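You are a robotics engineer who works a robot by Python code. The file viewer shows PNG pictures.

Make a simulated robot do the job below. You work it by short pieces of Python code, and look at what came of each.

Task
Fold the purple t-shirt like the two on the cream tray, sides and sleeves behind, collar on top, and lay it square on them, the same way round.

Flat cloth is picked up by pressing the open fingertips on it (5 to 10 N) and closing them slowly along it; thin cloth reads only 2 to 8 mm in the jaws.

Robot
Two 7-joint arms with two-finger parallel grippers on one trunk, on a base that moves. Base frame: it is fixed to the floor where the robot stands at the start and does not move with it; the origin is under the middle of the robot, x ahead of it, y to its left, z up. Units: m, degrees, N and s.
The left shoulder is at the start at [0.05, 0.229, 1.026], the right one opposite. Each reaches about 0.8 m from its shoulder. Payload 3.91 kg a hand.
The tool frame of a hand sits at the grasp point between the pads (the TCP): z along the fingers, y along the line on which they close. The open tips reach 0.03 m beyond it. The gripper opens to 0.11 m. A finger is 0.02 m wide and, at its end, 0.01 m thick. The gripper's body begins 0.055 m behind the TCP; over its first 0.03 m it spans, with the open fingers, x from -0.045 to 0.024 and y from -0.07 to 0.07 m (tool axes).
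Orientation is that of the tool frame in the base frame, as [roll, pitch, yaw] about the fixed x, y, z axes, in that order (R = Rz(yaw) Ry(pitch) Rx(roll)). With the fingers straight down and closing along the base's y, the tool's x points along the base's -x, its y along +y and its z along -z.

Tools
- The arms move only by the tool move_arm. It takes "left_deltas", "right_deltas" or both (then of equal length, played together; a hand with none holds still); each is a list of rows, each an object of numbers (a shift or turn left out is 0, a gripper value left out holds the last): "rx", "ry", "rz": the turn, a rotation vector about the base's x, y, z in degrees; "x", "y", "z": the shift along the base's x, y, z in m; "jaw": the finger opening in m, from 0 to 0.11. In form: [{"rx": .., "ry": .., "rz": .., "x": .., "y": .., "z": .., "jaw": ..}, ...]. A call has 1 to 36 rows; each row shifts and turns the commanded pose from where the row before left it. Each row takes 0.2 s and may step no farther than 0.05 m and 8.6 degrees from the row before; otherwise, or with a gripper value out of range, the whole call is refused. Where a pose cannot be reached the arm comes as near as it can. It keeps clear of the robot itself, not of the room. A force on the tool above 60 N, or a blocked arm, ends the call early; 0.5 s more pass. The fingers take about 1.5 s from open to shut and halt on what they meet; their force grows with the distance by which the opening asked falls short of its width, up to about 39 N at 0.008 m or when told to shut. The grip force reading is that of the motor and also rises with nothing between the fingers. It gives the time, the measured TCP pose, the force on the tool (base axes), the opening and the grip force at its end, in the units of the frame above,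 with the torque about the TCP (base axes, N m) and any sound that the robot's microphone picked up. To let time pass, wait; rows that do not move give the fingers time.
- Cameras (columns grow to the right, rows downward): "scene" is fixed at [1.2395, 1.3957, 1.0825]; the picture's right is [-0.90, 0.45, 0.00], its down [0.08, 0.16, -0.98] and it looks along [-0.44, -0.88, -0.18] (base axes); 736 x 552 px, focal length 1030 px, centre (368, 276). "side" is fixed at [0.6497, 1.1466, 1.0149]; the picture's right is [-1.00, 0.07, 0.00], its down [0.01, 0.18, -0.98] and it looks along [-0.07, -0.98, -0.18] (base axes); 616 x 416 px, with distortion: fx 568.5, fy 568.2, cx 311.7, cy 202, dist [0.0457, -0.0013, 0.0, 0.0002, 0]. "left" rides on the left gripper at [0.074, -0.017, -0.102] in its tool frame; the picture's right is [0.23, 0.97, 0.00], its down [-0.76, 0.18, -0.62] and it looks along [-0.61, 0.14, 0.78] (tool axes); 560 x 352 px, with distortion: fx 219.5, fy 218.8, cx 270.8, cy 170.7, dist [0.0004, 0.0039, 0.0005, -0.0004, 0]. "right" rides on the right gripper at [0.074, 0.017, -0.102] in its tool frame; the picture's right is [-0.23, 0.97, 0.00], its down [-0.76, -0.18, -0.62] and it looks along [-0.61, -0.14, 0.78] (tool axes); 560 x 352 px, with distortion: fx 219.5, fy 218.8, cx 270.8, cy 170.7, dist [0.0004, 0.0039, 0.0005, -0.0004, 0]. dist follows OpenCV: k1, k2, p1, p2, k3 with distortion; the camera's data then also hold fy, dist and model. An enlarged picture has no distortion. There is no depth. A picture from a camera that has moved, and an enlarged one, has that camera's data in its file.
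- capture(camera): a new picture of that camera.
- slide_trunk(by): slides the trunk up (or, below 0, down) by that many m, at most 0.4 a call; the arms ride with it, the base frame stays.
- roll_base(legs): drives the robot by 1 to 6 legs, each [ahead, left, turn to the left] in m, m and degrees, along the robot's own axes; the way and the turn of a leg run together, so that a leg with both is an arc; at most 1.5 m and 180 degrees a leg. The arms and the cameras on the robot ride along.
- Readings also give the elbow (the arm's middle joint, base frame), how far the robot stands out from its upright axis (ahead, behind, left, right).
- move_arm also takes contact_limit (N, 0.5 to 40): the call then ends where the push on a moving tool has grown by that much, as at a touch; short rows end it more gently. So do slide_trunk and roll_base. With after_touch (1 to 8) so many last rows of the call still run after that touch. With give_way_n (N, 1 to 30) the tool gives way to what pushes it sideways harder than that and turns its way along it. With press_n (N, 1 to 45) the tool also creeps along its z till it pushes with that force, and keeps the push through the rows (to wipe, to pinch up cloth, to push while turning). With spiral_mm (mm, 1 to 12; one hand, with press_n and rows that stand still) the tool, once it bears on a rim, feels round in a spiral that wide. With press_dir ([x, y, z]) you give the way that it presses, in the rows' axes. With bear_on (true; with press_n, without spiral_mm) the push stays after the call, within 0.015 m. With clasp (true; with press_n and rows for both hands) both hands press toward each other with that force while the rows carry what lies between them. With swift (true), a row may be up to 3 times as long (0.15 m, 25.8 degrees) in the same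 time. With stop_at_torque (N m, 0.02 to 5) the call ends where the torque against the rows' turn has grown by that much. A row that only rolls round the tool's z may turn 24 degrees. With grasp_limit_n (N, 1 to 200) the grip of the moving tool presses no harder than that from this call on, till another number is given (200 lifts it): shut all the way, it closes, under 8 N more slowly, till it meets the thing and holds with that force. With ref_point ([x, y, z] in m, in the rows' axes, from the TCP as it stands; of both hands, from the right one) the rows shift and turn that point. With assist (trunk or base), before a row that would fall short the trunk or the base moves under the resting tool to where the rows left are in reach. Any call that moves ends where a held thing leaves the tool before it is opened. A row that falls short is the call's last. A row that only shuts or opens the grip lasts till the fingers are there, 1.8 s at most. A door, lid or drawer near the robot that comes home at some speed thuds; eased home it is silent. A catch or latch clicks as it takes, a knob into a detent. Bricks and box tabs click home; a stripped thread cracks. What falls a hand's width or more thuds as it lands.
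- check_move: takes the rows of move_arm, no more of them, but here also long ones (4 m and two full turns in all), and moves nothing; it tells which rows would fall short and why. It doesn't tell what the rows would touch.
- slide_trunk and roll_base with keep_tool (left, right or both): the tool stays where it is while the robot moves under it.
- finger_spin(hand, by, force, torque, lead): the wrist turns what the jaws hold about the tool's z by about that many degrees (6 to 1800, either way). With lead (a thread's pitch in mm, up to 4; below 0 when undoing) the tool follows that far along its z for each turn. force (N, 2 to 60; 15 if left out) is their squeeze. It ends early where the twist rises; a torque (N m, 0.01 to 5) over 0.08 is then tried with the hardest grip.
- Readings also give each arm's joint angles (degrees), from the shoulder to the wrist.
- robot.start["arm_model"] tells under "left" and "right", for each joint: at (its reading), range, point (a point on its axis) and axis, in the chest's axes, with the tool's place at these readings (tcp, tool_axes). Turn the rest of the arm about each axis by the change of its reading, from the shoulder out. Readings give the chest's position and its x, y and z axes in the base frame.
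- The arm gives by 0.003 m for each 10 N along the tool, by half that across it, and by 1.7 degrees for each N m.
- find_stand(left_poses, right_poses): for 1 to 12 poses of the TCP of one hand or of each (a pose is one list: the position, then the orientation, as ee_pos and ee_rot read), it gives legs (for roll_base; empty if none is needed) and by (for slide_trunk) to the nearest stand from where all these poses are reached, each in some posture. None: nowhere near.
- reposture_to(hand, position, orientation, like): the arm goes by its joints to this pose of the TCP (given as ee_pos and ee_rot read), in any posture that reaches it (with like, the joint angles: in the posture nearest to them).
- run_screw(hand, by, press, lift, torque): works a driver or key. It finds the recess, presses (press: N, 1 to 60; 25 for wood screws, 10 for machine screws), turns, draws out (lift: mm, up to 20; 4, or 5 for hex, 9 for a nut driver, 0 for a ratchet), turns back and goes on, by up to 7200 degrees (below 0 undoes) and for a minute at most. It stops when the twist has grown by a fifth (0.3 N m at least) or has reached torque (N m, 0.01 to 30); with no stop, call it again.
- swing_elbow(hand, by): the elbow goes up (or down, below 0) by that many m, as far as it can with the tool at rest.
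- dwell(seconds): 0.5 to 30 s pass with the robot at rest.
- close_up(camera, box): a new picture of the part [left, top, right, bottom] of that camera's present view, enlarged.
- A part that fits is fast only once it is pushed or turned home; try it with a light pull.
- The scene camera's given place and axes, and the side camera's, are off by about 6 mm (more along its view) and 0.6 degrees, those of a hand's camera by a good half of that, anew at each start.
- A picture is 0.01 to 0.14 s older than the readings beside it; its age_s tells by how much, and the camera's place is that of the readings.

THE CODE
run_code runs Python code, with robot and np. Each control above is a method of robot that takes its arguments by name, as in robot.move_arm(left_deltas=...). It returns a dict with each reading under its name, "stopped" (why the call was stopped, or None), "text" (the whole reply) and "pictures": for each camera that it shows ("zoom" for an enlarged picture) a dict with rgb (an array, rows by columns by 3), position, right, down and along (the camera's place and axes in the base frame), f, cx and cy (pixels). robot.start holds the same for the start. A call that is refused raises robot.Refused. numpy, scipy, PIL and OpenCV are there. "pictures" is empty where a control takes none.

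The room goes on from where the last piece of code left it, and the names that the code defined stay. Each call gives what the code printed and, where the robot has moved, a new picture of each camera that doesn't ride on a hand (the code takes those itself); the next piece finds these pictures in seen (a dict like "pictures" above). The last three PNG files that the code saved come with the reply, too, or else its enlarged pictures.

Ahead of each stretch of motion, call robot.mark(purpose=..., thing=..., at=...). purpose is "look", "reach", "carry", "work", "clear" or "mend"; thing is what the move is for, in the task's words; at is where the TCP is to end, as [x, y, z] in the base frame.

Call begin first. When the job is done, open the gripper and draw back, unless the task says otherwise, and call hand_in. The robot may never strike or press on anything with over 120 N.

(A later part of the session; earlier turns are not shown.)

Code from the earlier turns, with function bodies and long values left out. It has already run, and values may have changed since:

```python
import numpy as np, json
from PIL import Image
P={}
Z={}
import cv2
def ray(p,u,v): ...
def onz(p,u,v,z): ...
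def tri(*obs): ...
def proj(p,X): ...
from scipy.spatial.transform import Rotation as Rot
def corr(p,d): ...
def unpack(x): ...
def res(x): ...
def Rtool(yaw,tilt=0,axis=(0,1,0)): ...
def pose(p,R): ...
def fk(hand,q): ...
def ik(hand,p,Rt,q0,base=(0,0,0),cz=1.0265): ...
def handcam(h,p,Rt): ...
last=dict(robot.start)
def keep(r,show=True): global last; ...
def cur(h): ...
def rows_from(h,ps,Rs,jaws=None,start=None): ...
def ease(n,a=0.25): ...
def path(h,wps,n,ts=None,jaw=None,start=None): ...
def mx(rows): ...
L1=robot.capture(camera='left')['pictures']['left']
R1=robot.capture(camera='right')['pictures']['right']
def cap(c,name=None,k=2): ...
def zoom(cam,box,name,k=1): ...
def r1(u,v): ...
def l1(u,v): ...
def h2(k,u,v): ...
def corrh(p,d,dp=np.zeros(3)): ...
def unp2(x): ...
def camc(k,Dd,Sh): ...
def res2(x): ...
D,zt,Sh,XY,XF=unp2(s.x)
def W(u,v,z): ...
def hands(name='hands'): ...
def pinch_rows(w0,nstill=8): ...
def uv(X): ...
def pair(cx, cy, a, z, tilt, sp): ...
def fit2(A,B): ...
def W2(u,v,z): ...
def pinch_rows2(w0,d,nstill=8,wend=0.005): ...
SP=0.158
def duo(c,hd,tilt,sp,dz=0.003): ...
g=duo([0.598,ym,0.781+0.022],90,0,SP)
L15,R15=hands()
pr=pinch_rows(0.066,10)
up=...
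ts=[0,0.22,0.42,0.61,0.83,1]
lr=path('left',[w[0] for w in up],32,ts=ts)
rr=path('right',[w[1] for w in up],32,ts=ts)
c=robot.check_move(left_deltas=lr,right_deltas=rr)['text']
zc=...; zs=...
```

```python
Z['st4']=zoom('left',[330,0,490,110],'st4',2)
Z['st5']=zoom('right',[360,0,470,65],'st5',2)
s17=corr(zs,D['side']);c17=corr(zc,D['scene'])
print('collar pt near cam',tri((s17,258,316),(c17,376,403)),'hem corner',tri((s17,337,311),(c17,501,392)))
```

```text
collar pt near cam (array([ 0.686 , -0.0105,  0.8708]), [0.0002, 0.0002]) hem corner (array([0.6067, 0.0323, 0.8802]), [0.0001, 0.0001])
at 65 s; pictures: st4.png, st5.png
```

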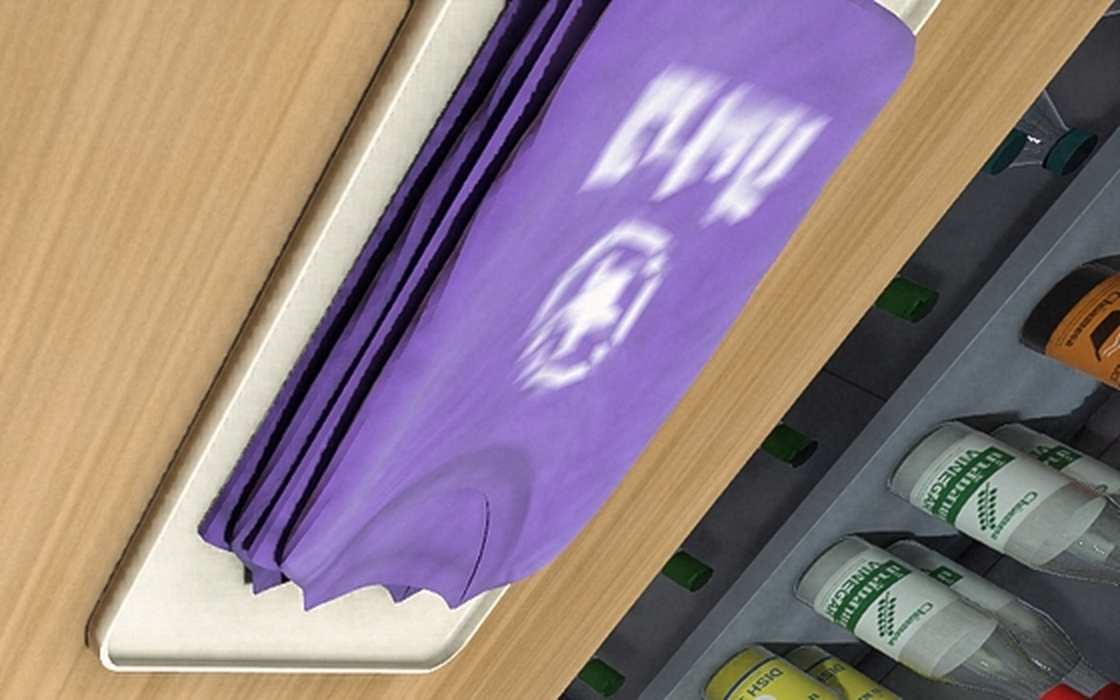

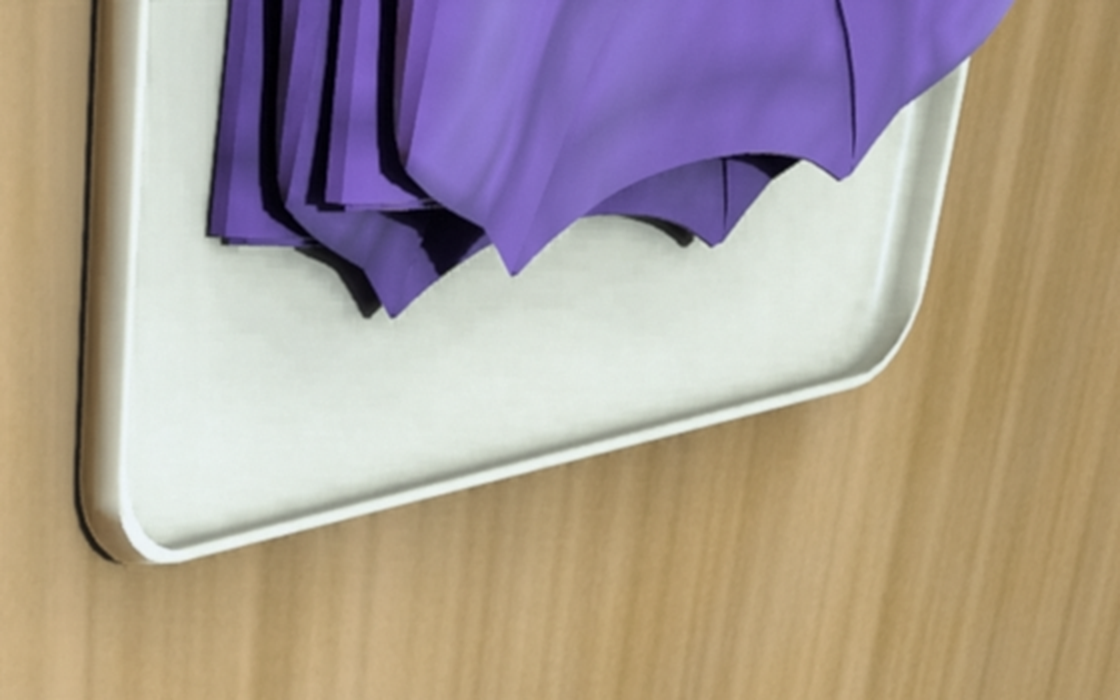

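```python
st3=corrh(Z['st3'],D['left']);st4=corrh(Z['st4'],D['left']);st5=corrh(Z['st5'],D['right']);st=corrh(Z['st'],D['left']);f=corr(Z['f'],D['side'])
def H(p,u,v): return (p,u/2-0.25,v/2-0.25)
SO={'col1':[H(st,288,444),H(st3,345,623),H(st4,305,610),H(st5,514,277)],
'col2':[H(st3,487,606),H(st4,455,608),H(st5,843,181)],
'star':[H(st,597,358),H(st3,592,425),H(st4,592,307)],
'sh1':[H(st,286,412),H(st3,318,603),H(st4,284,570),H(st5,405,170),(f,422,101)],
'hem1':[H(st3,287,591),H(st4,248,558),H(st5,327,203),(f,447,131)],
'low_hem1':[H(st,228,332),H(st3,246,562),H(st4,199,532),H(st5,211,236),(f,481,189)],
'lowcol1':[H(st4,255,594),H(st5,392,319)],'lowcol2':[H(st4,396,603),H(st5,716,246)],
'farfold':[H(st,838,325),H(st3,866,250),H(st4,915,45)],
'nearfold':[H(st,722,196),H(st3,595,237),(f,158,210)]}
SX={}
for n,o in SO.items(): SX[n],e=tri(*o);print(n,SX[n],e)
print(np.linalg.norm(SX['col1']-SX['col2']),np.linalg.norm(SX['lowcol1']-SX['lowcol2']))
for z in(0.818,0.822,0.826):
    print(z,'far side',[onz(*H(st4,u,v),z)[:2] for u,v in[(912,70),(815,210),(700,370),(590,520),(530,578)]],'star',onz(*H(st4,592,307),z)[:2])
```

```text
col1 [ 1.1401 -0.1315  0.8081] [0.0028, 0.0021, 0.003, 0.0046]
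col2 [ 1.2512 -0.1335  0.8069] [0.0027, 0.0021, 0.0041]
star [1.1886 0.0045 0.8163] [0.0032, 0.0019, 0.0013]
sh1 [ 1.0944 -0.1037  0.8172] [0.0023, 0.0037, 0.0004, 0.0036, 0.0012]
hem1 [ 1.0865 -0.1053  0.8054] [0.0031, 0.0014, 0.0036, 0.0014]
low_hem1 [ 1.0765 -0.1067  0.7838] [0.0028, 0.0028, 0.0025, 0.0042, 0.0013]
lowcol1 [ 1.1376 -0.1357  0.7823] [0.0027, 0.0027]
lowcol2 [ 1.243  -0.1422  0.7846] [0.0036, 0.0036]
farfold [1.2678 0.1021 0.8225] [0.0045, 0.0033, 0.0015]
nearfold [1.1014 0.0988 0.8161] [0.0023, 0.0029, 0.0008]
0.11119368549397342 0.10561641320070443
0.818 far side [array([1.2865, 0.0968]), array([1.2884, 0.0495]), array([ 1.288 , -0.0128]), array([ 1.2857, -0.0809]), array([ 1.2705, -0.1099])] star [1.1857 0.0063]
0.822 far side [array([1.2787, 0.097 ]), array([1.2807, 0.0502]), array([ 1.2802, -0.0115]), array([ 1.2779, -0.0788]), array([ 1.2629, -0.1075])] star [1.179  0.0074]
0.826 far side [array([1.271 , 0.0971]), array([1.2729, 0.0508]), array([ 1.2724, -0.0102]), array([ 1.2702, -0.0767]), array([ 1.2553, -0.1051])] star [1.1724 0.0085]
at 65 s; pictures: none, as the robot has not moved
```

```python
robot.mark(purpose='carry',thing='purple t-shirt, to the stack on the cream tray',at=[1.28,0.125,1.113])
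r=keep(robot.roll_base(legs=[[-0.028,0.43,0],[0,0.273,-46]]))
print(r['chest position'],r['chest axes'],r['stands out'])
L18,R18=hands()
```

```text
t 71.8 stopped None base [0.2032, 0.6088, -46.2] chest z 1.0263
  left [0.6119, 0.3068, 1.1127] [152.4, 6.9, 39.9] F [-0.5, 1.4, -1.8] w 0.0072 gf 30.5 [119.8, 28.9, -83.1, 89.9, 95.9, -91.1, -28.8]
  right [0.4907, 0.1902, 1.115] [153.0, -5.7, 46.8] F [-0.2, 0.3, -0.2] w 0.0061 gf 28.6 [129.6, 27.6, -96.3, 88.4, -75.6, 84.4, -30.1]
[0.2027, 0.6101, 1.0263] [[0.693, -0.7209, 0.0], [0.7209, 0.693, 0.0004], [-0.0003, -0.0003, 1.0]] [0.53, 0.3, 0.42, 0.42]
at 72 s; pictures: scene, side, hands.png
```

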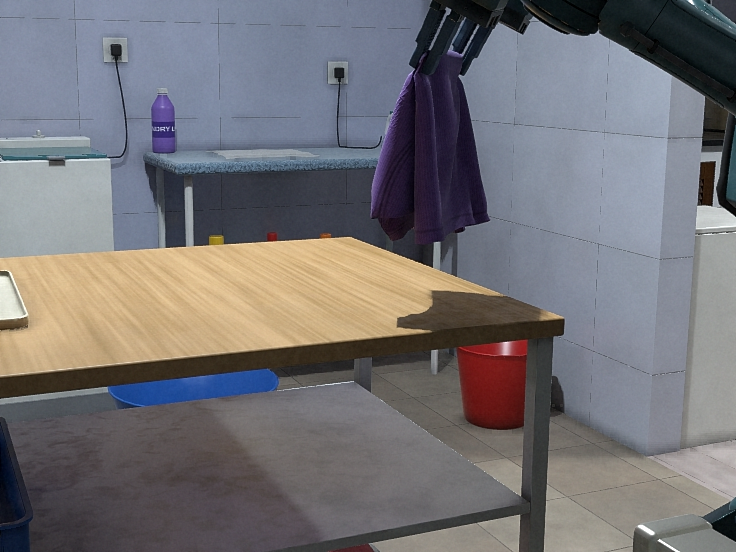

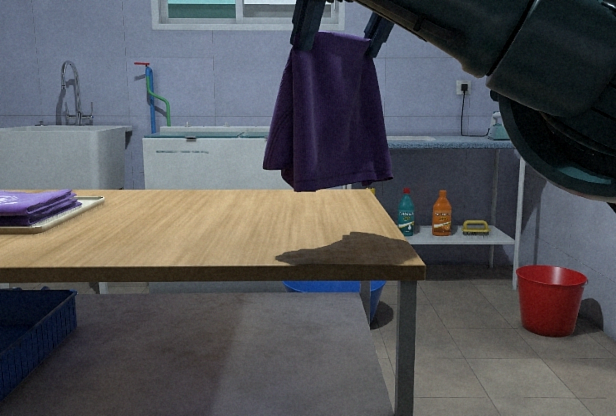

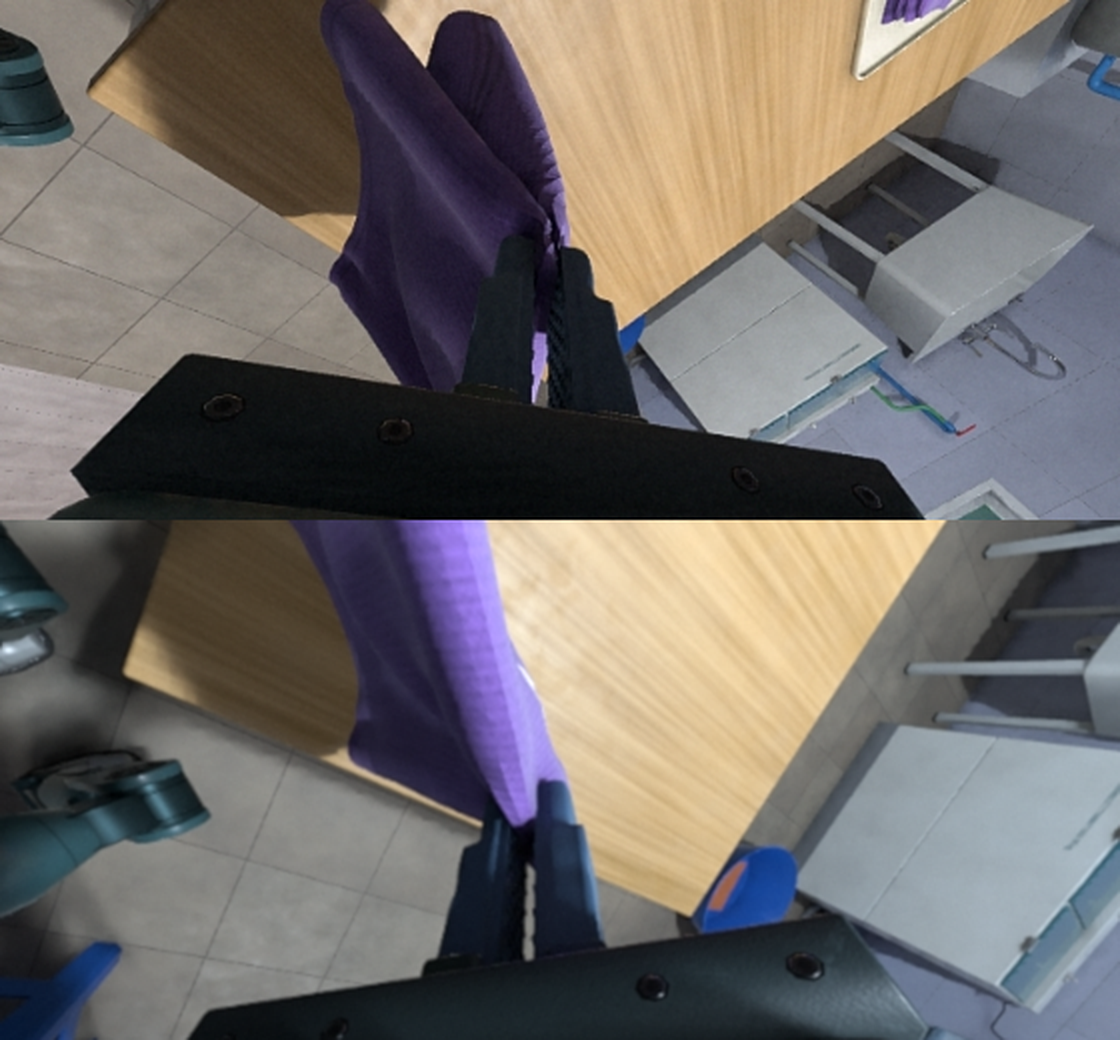

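```python
sc=corr(P['scene'],D['scene']);o,d=ray(sc,645,535)
ims=[]
for nm,p in(('l0',P['left']),('l1',L1),('l15',L15),('r1',R1)):
    im=cv2.resize(p['rgb'],None,fx=1.25,fy=1.25).copy()
    for y in np.arange(0.6,1.3,0.1):
        X=o+d*(y-o[1])/d[1];q_,z=proj(p,X)
        if nm=='l0': print(np.round(X,2),q_)
        if z[0]>0 and abs(q_).max()<2000:
            c_=tuple(int(v*1.25) for v in q_[0]);cv2.circle(im,c_,4,(255,0,0),1);cv2.putText(im,'%.1f'%y,c_,0,0.4,(255,255,0))
    ims.append(im)
Image.fromarray(np.vstack([np.hstack(ims[:2]),np.hstack(ims[2:])])).save('a.png')
for x in(0.6,0.75,0.9,1.05,1.2):
    w=duo([x,0.02,1.05],-90,30,SP);print(x,robot.find_stand(left_poses=[pose(*w[0])],right_poses=[pose(*w[1])])['text'].replace('\n',' '))
```

```text
[0.5  0.6  0.59] [[419.5879 134.1273]]
[0.59 0.7  0.65] [[445.4718 190.6009]]
[0.68 0.8  0.72] [[469.3747 242.3822]]
[0.78 0.9  0.78] [[491.7469 290.2709]]
[0.87 1.   0.84] [[513.0209 335.0331]]
[0.96 1.1  0.9 ] [[533.5915 377.3884]]
[1.05 1.2  0.96] [[553.8033 417.9909]]
0.6 legs: [[0.225, -0.3, 0.0]] by: 0.2
0.75 legs: [[0.525, 0.6, 0.0], [0.0, 0.0, -60.0]] by: 0.2
0.9 legs: [[0.525, 0.6, 0.0], [0.0, 0.0, -60.0]] by: 0.2
1.05 legs: [[0.525, 0.6, 0.0], [0.0, 0.0, -30.0]] by: 0.2
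1.2 legs: [[0.6, 0.675, 0.0], [0.0, 0.0, -30.0]] by: 0.2
at 72 s; pictures: scene, side, a.png
```

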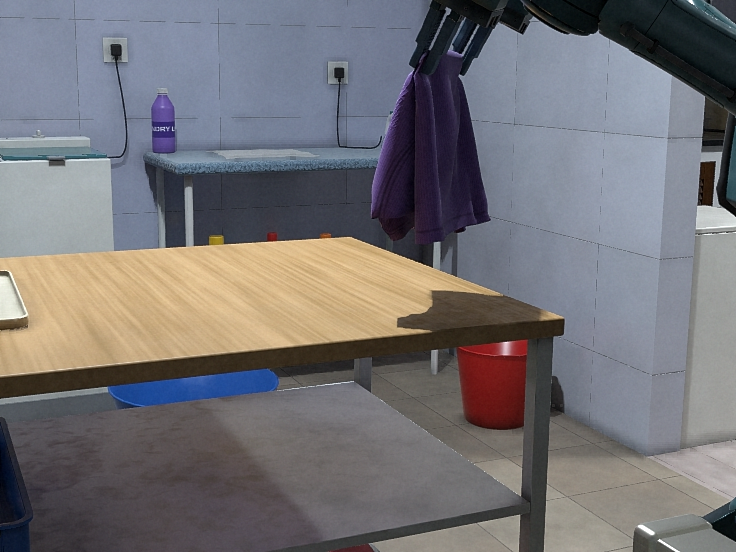

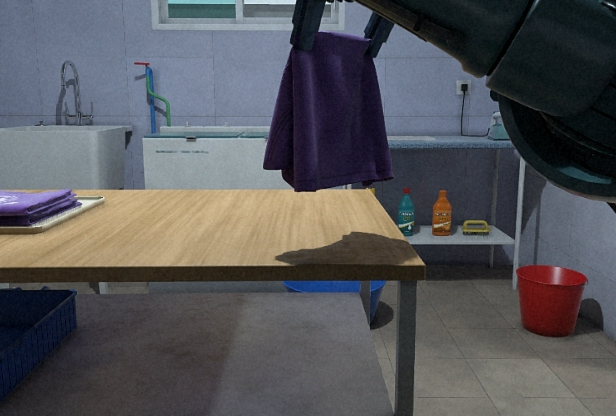

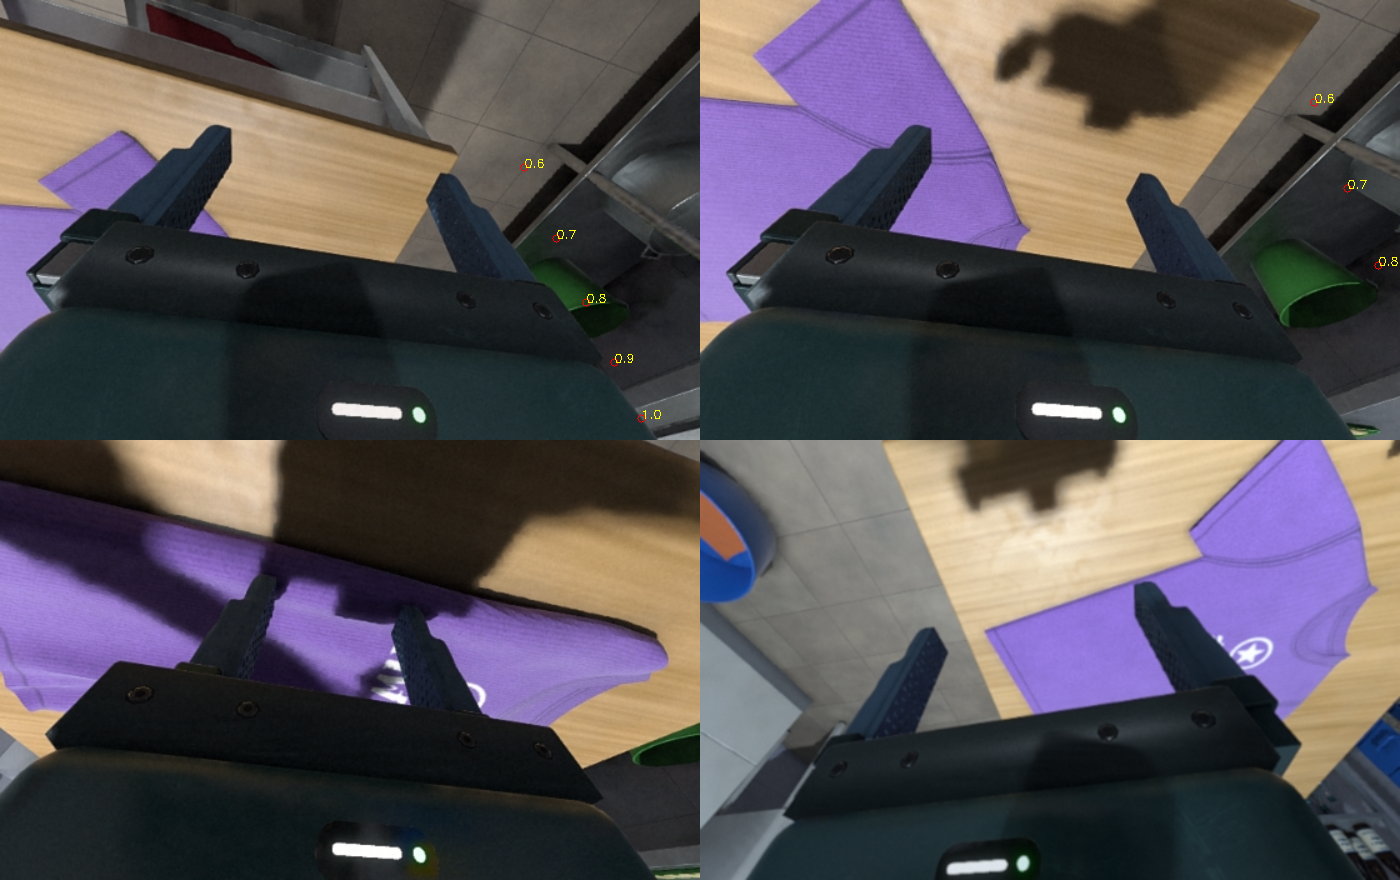

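```python
def leg_to(b0,b1):
    th=np.radians(b1[2]-b0[2]);d=Rot.from_euler('z',-b0[2],degrees=True).apply([b1[0]-b0[0],b1[1]-b0[1],0])[:2]
    M=np.eye(2) if abs(th)<1e-6 else np.array([[np.sin(th),-(1-np.cos(th))],[1-np.cos(th),np.sin(th)]])/th
    v=np.linalg.solve(M,d);return [float(v[0]),float(v[1]),float(b1[2]-b0[2])]
b0=last['robot x, y, heading'];b1=[0.47,0.685,-92.2];b2=[1.214,0.635,-92.2]
legs=[leg_to(b0,b1),leg_to(b1,b2)];print(legs)
robot.mark(purpose='carry',thing='purple t-shirt, to the stack on the cream tray',at=[1.28,0.13,1.113])
r=keep(robot.roll_base(legs=legs))
print(r['chest position'],r['chest axes'],r['stands out'])
L19,R19=hands()
```

```text
[[0.024152274817597755, 0.2840378465645045, -46.0], [0.021402615859416316, 0.7453710002638781, 0.0]]
t 82.1 stopped None base [1.2212, 0.6432, -91.7] chest z 1.0263
  left [1.29, 0.1368, 1.1127] [152.3, 6.9, -5.6] F [0.8, 0.9, -2.1] w 0.0068 gf 30.0 [119.8, 29.0, -83.1, 89.9, 95.9, -91.1, -28.8]
  right [1.1221, 0.1416, 1.1151] [153.0, -5.6, 1.3] F [0.3, 0.1, -0.2] w 0.0061 gf 29.2 [129.6, 27.6, -96.3, 88.4, -75.6, 84.4, -30.1]
[1.2201, 0.6411, 1.0263] [[-0.0298, -0.9996, 0.0], [0.9996, -0.0298, 0.0003], [-0.0003, 0.0, 1.0]] [0.53, 0.3, 0.42, 0.42]
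at 82 s; pictures: scene, side, hands.png
```

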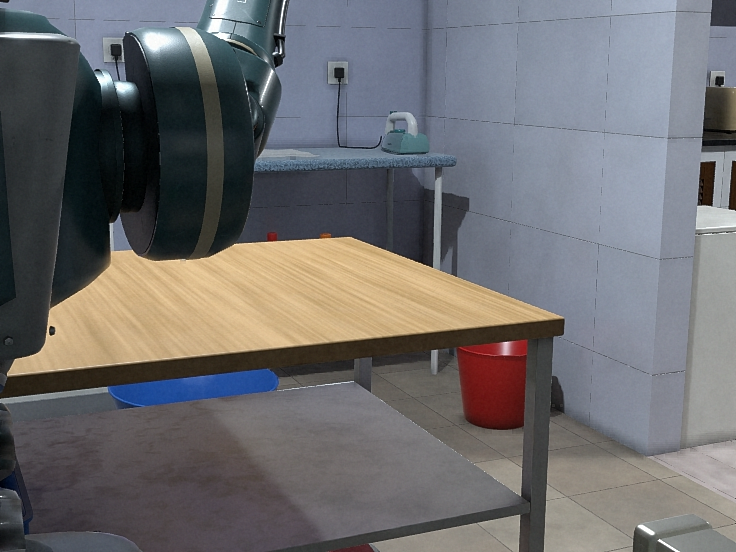

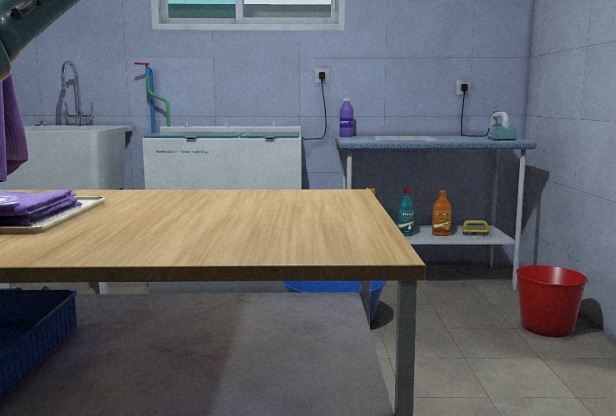

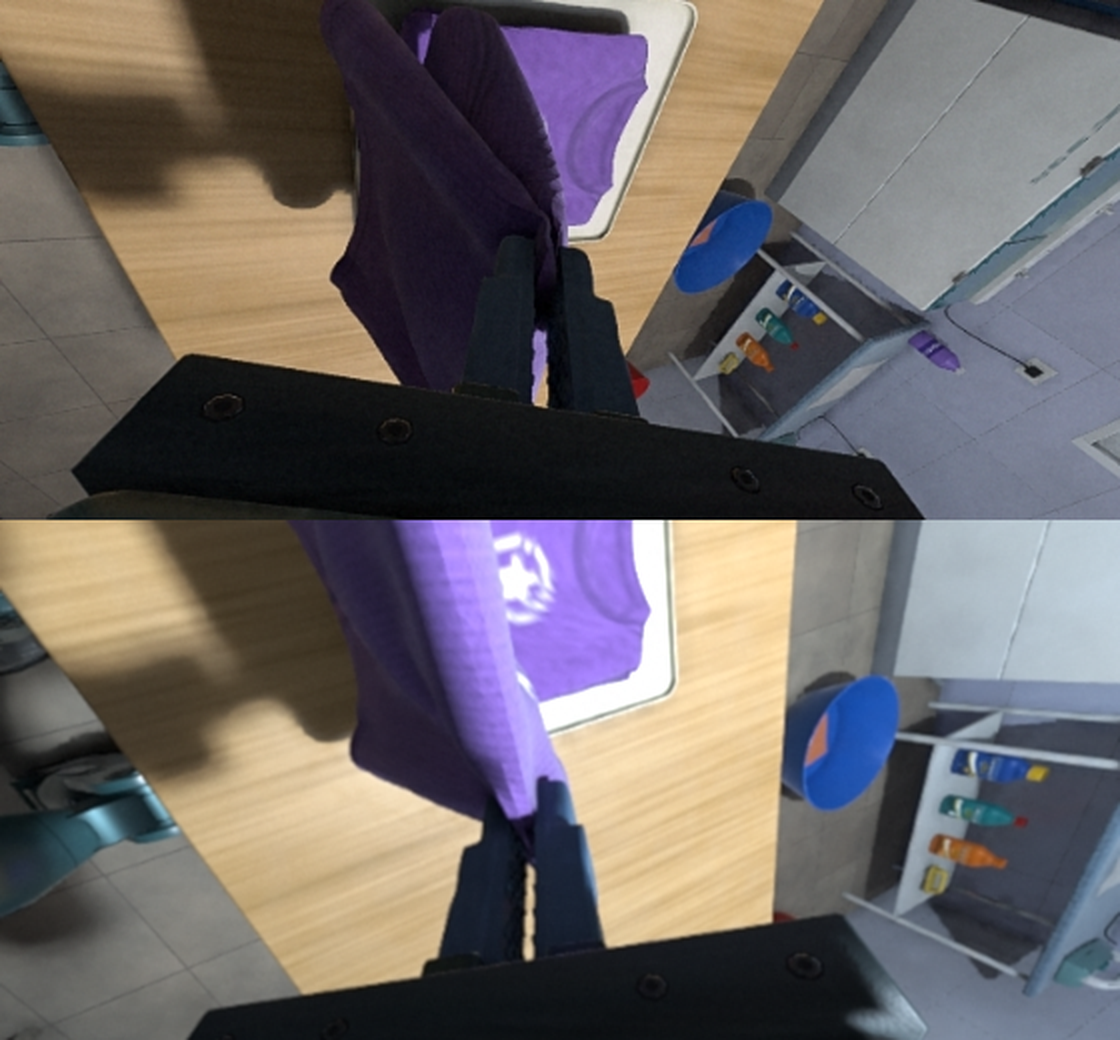

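```python
A1=zoom('left',[150,0,360,132],'A1',2);A2=zoom('right',[160,0,360,125],'A2',2);A3=zoom('side',[0,60,120,240],'A3',2)
```

```text
at 86 s; pictures: A1.png, A2.png, A3.png
```

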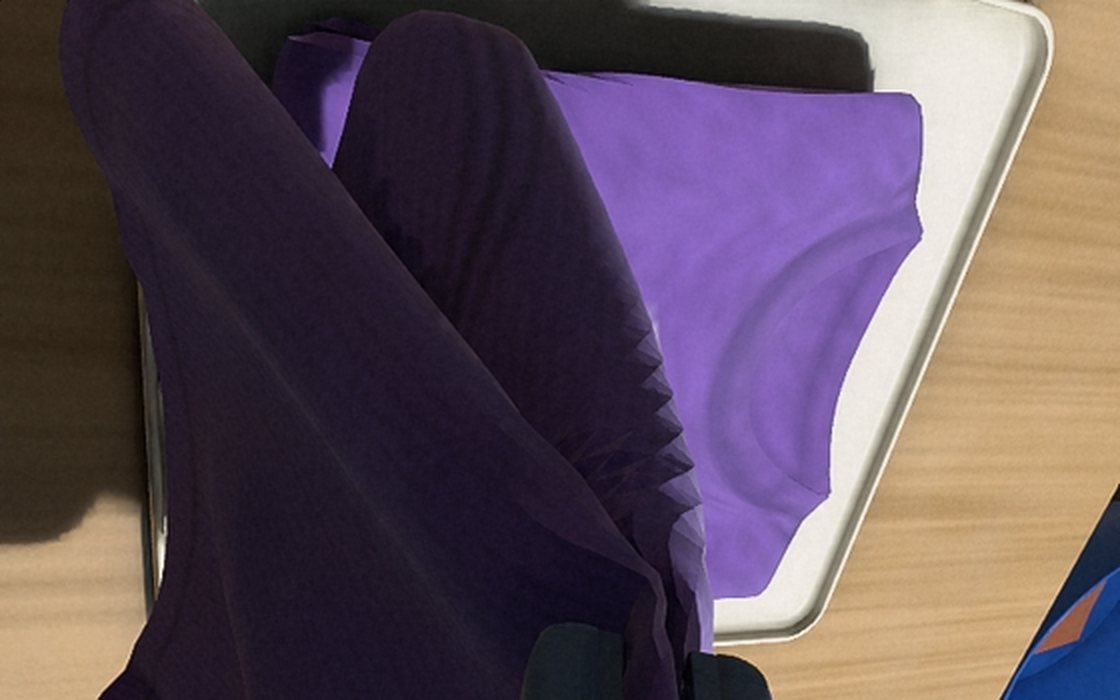

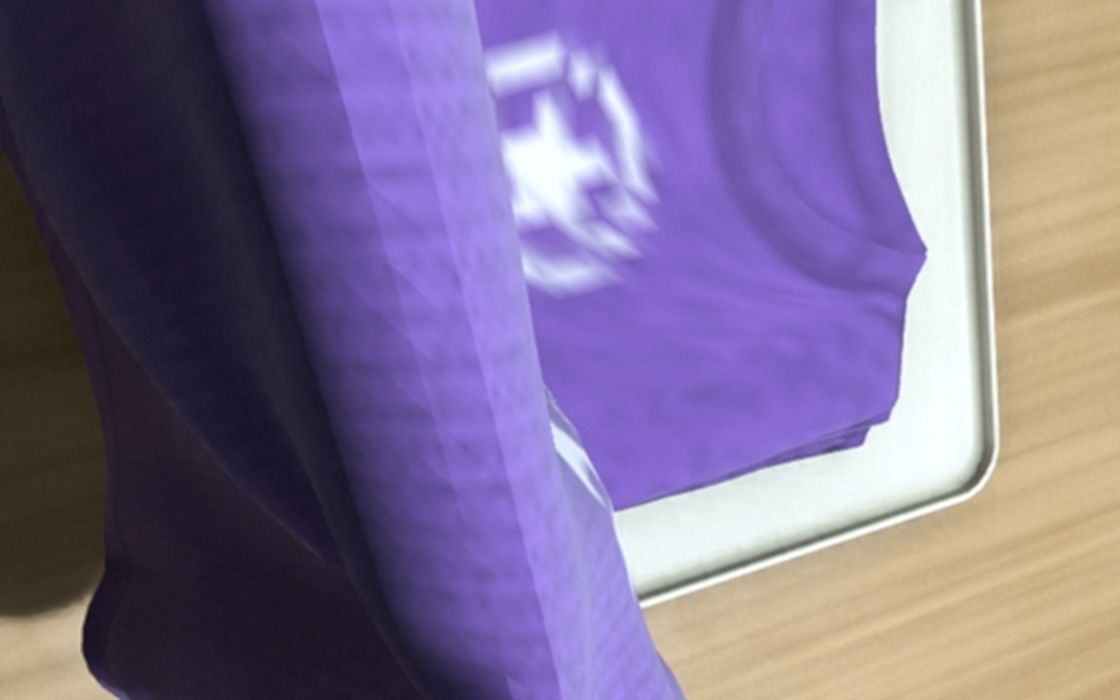

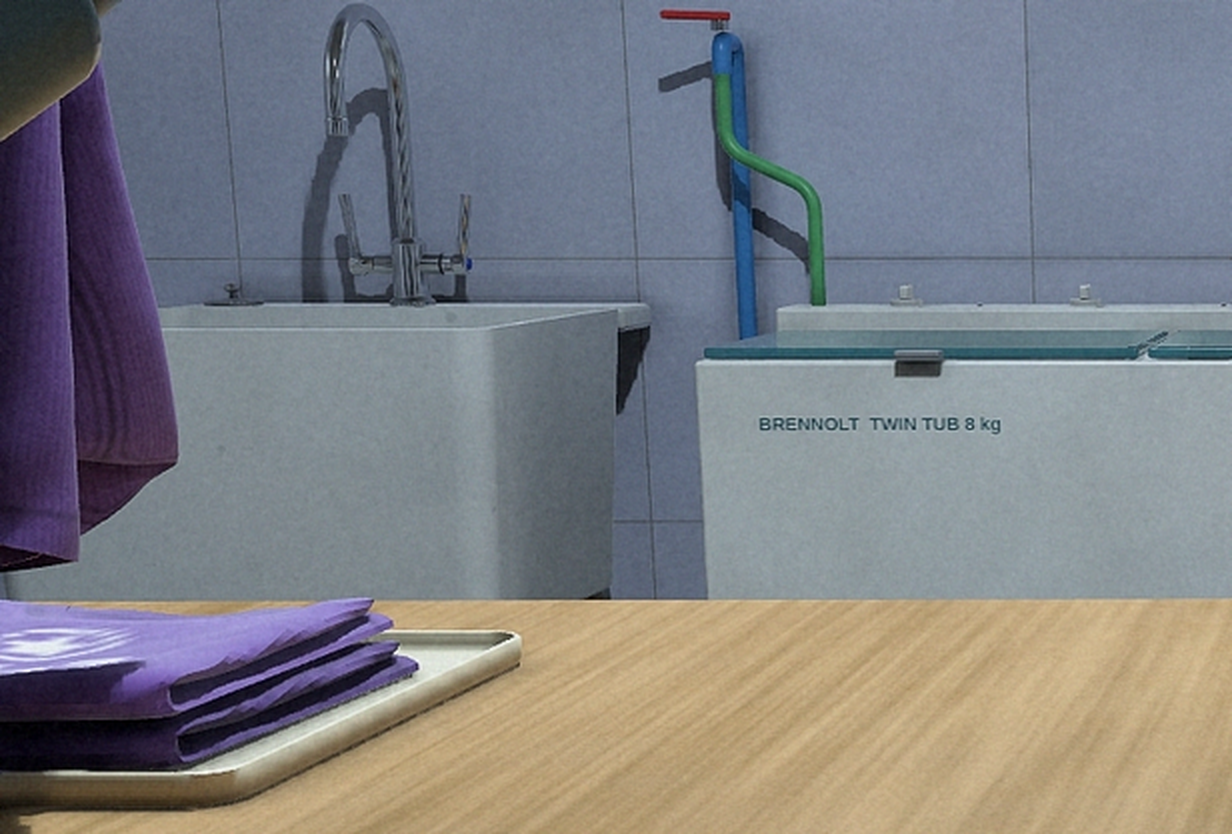

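```python
a1=corrh(A1,D['left']);a2=corrh(A2,D['right']);a3=corr(A3,D['side'])
SO['col1']+= [H(a1,829,493),H(a2,927,251)];SO['col2']+=[H(a1,923,239)];SO['star']+=[H(a2,545,175)]
SO['sh1']+=[H(a1,765,594),H(a2,890,420)]
SO['sh2']=[H(a1,917,98),H(st4,535,577)];SO['farfold']+=[H(a1,290,42)]
SO['low_hem1']+=[H(a2,863,445)]
for n,o in SO.items(): SX[n],e=tri(*o);print(n,SX[n],e)
print('from here only')
print('col1',onz(*H(a1,829,493),0.811),onz(*H(a2,927,251),0.811),'col2',onz(*H(a1,923,239),0.811),'star',onz(*H(a2,545,175),0.817))
print('+x side',[onz(*H(a1,u,v),0.818)[:2] for u,v in[(290,40),(370,42),(545,70),(740,88),(915,96)]])
print('-x side',[onz(*H(a2,u,v),0.818)[:2] for u,v in[(615,510),(760,468),(888,420)]])
l19=corrh(L19,D['left']);r19=corrh(R19,D['right'])
print('hem corner -x',tri((l19,331/2,275/2),(r19,352/2,(757-520)/2),H(a3,78,560)))
print('hem corner +x',onz(l19,335/2,5/2,0.878),'shoulder +x',onz(l19,465/2,12/2,0.895))
print('tips',[cur(h)[0]+cur(h)[1].apply([0,0,0.03]) for h in('left','right')])
```

```text
col1 [ 1.1406 -0.1327  0.8084] [0.002, 0.0027, 0.0041, 0.0044, 0.0008, 0.0046]
col2 [ 1.2469 -0.1326  0.8097] [0.003, 0.0028, 0.004, 0.0024]
star [1.195  0.002  0.8134] [0.0027, 0.0018, 0.0029, 0.0021]
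sh1 [ 1.095  -0.105   0.8172] [0.0015, 0.0044, 0.0016, 0.0036, 0.0012, 0.0039, 0.0042]
hem1 [ 1.0865 -0.1053  0.8054] [0.0031, 0.0014, 0.0036, 0.0014]
low_hem1 [ 1.0778 -0.1088  0.7837] [0.002, 0.004, 0.0043, 0.0036, 0.0014, 0.0067]
lowcol1 [ 1.1376 -0.1357  0.7823] [0.0027, 0.0027]
lowcol2 [ 1.243  -0.1422  0.7846] [0.0036, 0.0036]
farfold [1.287  0.0997 0.8143] [0.0052, 0.0017, 0.004, 0.0007]
nearfold [1.1014 0.0988 0.8161] [0.0023, 0.0029, 0.0008]
sh2 [ 1.2896 -0.1138  0.8094] [0.0006, 0.0006]
from here only
col1 [ 1.1432 -0.13    0.811 ] [ 1.1398 -0.1364  0.811 ] col2 [ 1.2464 -0.1345  0.811 ] star [1.1951 0.0012 0.817 ]
+x side [array([1.289 , 0.1003]), array([1.2904, 0.0791]), array([1.2884, 0.028 ]), array([ 1.2891, -0.0375]), array([ 1.2921, -0.105 ])]
-x side [array([1.0965, 0.0062]), array([ 1.0921, -0.0513]), array([ 1.0915, -0.1064])]
hem corner -x (array([1.1105, 0.1785, 0.8723]), [0.0053, 0.01, 0.0146])
hem corner +x [1.3037 0.1535 0.878 ] shoulder +x [1.3113 0.087  0.895 ]
tips [array([1.2855, 0.1232, 1.0863]), array([1.125 , 0.128 , 1.0885])]
at 86 s; pictures: none, as the robot has not moved
```

```python
def XC(y): return 1.193+0.0175*(y+0.01)
for ye,tl in[(-0.145,55),(-0.14,52),(-0.15,58)]:
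    ws=[duo([1.198,0.0,1.078],-91.3,40,SP+0.002),duo([XC(ye),ye,1.052],-91,tl,SP+0.002)]
    lr=path('left',[w[0] for w in ws],18);rr=path('right',[w[1] for w in ws],18)
    print(ye,tl,mx(lr),robot.check_move(left_deltas=lr,right_deltas=rr)['text'])
    for h,w in zip(('left','right'),ws[-1]): print('   ',np.round(ik(h,w[0],w[1],np.array(last[h+'_joint angles']),(1.2201,0.6411,-91.7))[0]))
```

```text
-0.145 55 (np.float64(0.0198), np.float64(2.03)) every row is in reach
    [106.   6. -94.  37.  77. -51. -55.]
    [ 110.    6. -105.   37.  -92.   48.  -56.]
-0.14 52 (np.float64(0.0192), np.float64(1.7)) every row is in reach
    [107.   5. -93.  34.  80. -54. -58.]
    [ 110.    5. -104.   34.  -89.   52.  -60.]
-0.15 58 (np.float64(0.0205), np.float64(2.44)) every row is in reach
    [106.   7. -95.  40.  74. -48. -52.]
    [ 110.    7. -106.   40.  -95.   45.  -52.]
at 90 s; pictures: scene, side
```

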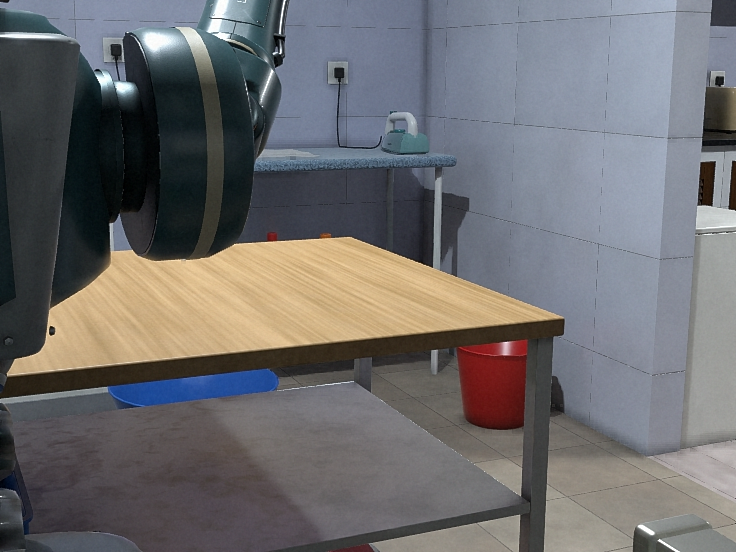

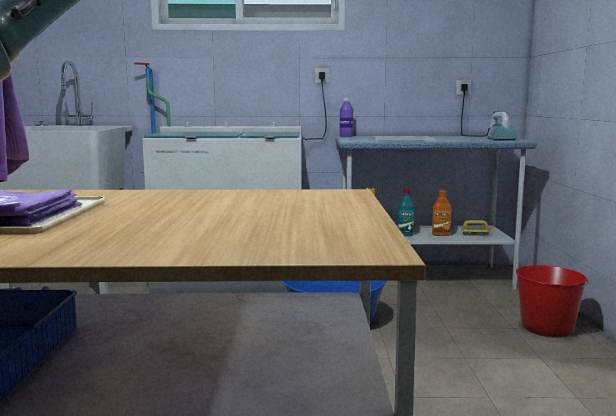

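```python
ye,tl=-0.145,55
ws=[duo([1.198,0.0,1.078],-91.3,40,SP+0.002),duo([XC(ye),ye,1.054],-91,tl,SP+0.002)]
lr=path('left',[w[0] for w in ws],20);rr=path('right',[w[1] for w in ws],20)
robot.mark(purpose='carry',thing='purple t-shirt, onto the stack',at=ws[-1][0][0].tolist())
r=keep(robot.move_arm(left_deltas=lr,right_deltas=rr))
L20,R20=hands()
A3=zoom('side',[0,70,150,235],'A3',2)
```

```text
t 95.1 stopped None base [1.2213, 0.6432, -91.7] chest z 1.0267
  left [1.2757, -0.1226, 1.0705] [124.6, 4.5, -7.9] F [1.5, 2.7, -3.6] w 0.0068 gf 28.8 [104.7, 5.9, -88.5, 37.2, 72.7, -52.7, -56.1]
  right [1.1079, -0.1195, 1.0737] [124.9, -3.3, 3.9] F [0.4, 0.5, 0.0] w 0.0061 gf 28.0 [108.5, 6.1, -99.5, 36.3, -97.1, 49.9, -56.8]
at 96 s; pictures: scene, side, hands.png, A3.png
```

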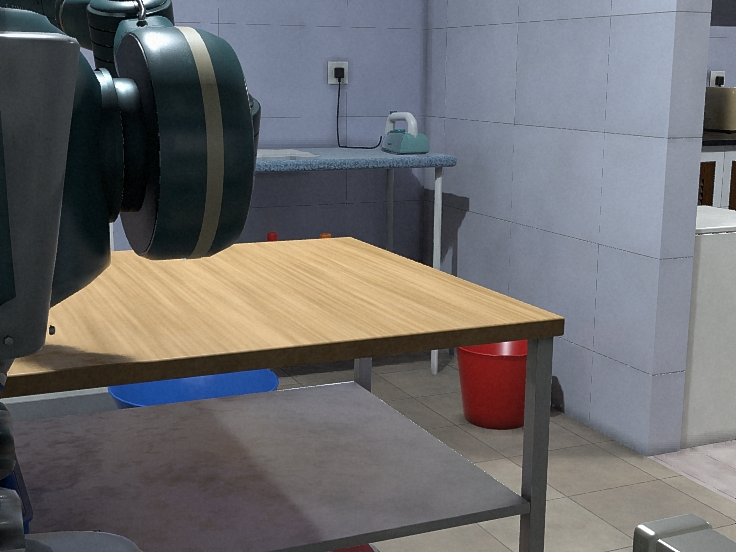

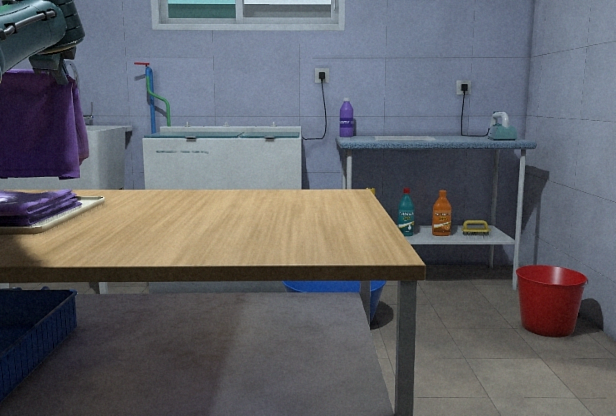

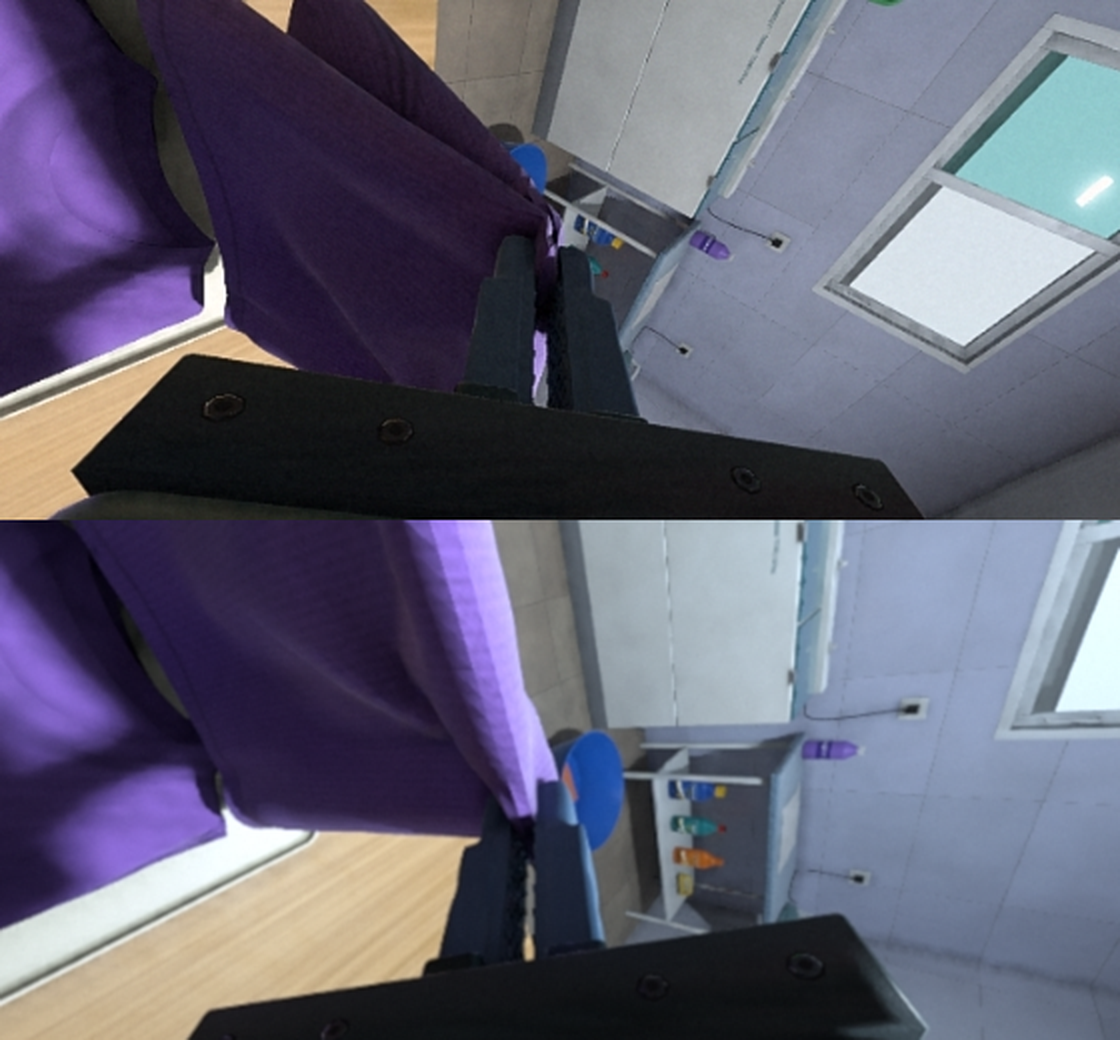

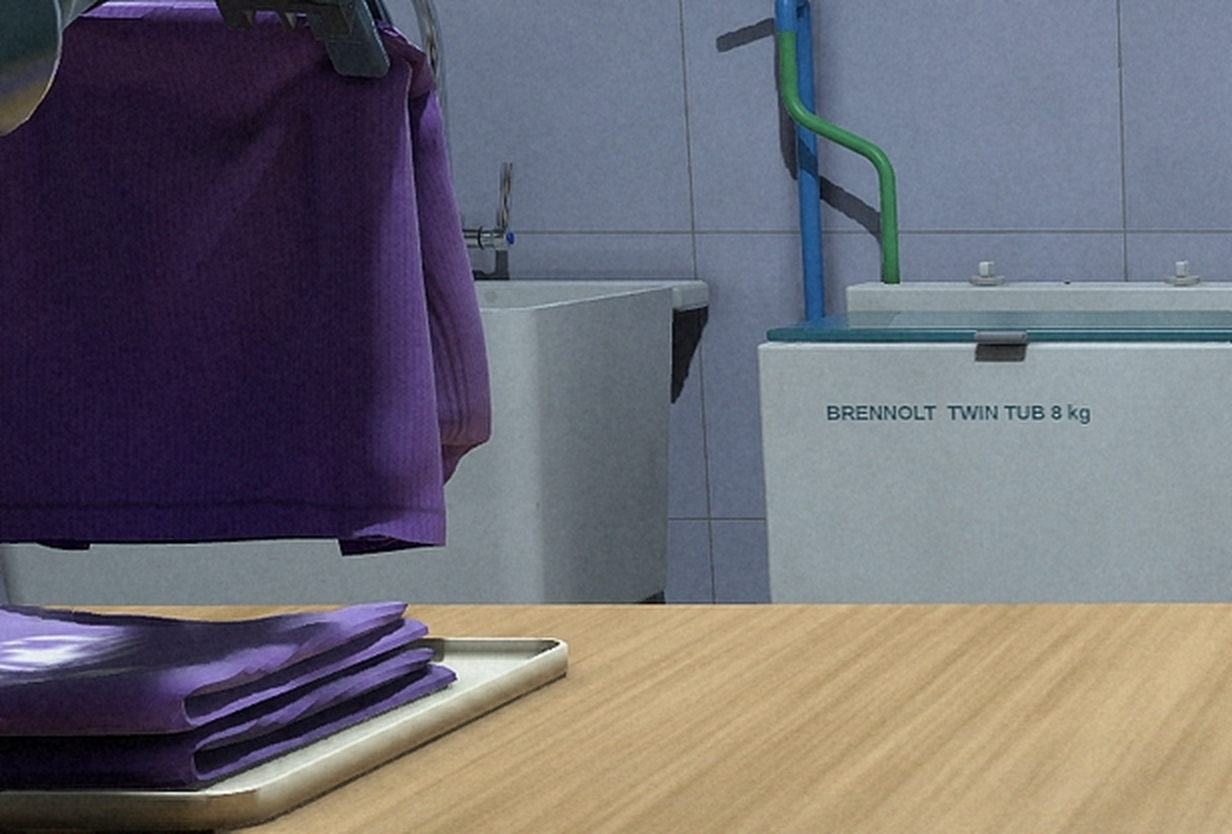

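```python
l20=corrh(L20,D['left']);r20=corrh(R20,D['right']);a3=corr(A3,D['side'])
X,e=tri((l20,226/2,320/2),(r20,228/2,(812-520)/2),H(a3,432,543));print('hem corner -x',X,e)
for z in(0.84,0.845):
    print(z,'L',[onz(l20,u/2,v/2,z)[:2] for u,v in[(143,5),(170,110),(215,235),(226,320)]])
    print(z,'R',[onz(r20,u/2,(v-520)/2,z)[:2] for u,v in[(75,525),(140,630),(192,722),(222,805)]])
print('stack col1',onz(l20,215/2,241/2,0.81),'col2',onz(l20,160/2,78/2,0.81),'sh1',onz(l20,203/2,305/2,0.817),onz(r20,222/2,(820-520)/2,0.817))
for u,v in[(200,538),(345,554),(440,545)]:
    o,d=ray(*H(a3,u,v));print([o+d*(y-o[1])/d[1] for y in(-0.12,-0.15)])
```

```text
hem corner -x [ 1.0963 -0.1149  0.8383] [0.0028, 0.0088, 0.0113]
0.84 L [array([ 1.2834, -0.1341]), array([ 1.2409, -0.1286]), array([ 1.1676, -0.1263]), array([ 1.1015, -0.1128])]
0.84 R [array([ 1.2456, -0.1293]), array([ 1.2026, -0.1271]), array([ 1.1566, -0.1229]), array([ 1.1103, -0.1108])]
0.845 L [array([ 1.2848, -0.1324]), array([ 1.2432, -0.127 ]), array([ 1.1712, -0.1247]), array([ 1.1063, -0.1114])]
0.845 R [array([ 1.2445, -0.1279]), array([ 1.2022, -0.1258]), array([ 1.1569, -0.1216]), array([ 1.1114, -0.1097])]
stack col1 [ 1.1416 -0.1345  0.81  ] col2 [ 1.2434 -0.1397  0.81  ] sh1 [ 1.101  -0.1098  0.817 ] [ 1.0971 -0.1105  0.817 ]
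[array([ 1.1845, -0.12  ,  0.8456]), array([ 1.1972, -0.15  ,  0.8416])]
[array([ 1.1241, -0.12  ,  0.8381]), array([ 1.1354, -0.15  ,  0.8339])]
[array([ 1.0837, -0.12  ,  0.8416]), array([ 1.094 , -0.15  ,  0.8376])]
at 96 s; pictures: none, as the robot has not moved
```

```python
wp=[(-0.130,1.028,55),(-0.087,0.990,56),(-0.025,0.940,58)]
ws=[duo([XC(y),y,z],-90.5,tl,SP+0.002) for y,z,tl in wp]
ts=[0,0.2,0.55,1]
lr=path('left',[w[0] for w in ws],16,ts=ts);rr=path('right',[w[1] for w in ws],16,ts=ts)
print(robot.check_move(left_deltas=lr,right_deltas=rr)['text'])
robot.mark(purpose='carry',thing='purple t-shirt, lay it on the stack',at=ws[-1][0][0].tolist())
r=keep(robot.move_arm(left_deltas=lr,right_deltas=rr))
L21,R21=hands()
A3=zoom('side',[0,110,150,235],'A3',2)
```

```text
every row is in reach
t 102.9 stopped None base [1.2213, 0.6432, -91.7] chest z 1.0268
  left [1.2762, -0.0005, 0.9557] [122.0, 4.2, -6.9] F [2.0, 2.8, -3.7] w 0.0068 gf 29.1 [100.9, 27.7, -99.5, 92.5, 44.3, -58.7, -10.4]
  right [1.1091, 0.0009, 0.9595] [121.9, -3.2, 4.6] F [0.7, 0.5, 0.3] w 0.0061 gf 28.3 [110.1, 28.2, -111.6, 92.8, -131.1, 50.9, -7.1]
at 103 s; pictures: scene, side, hands.png, A3.png
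```

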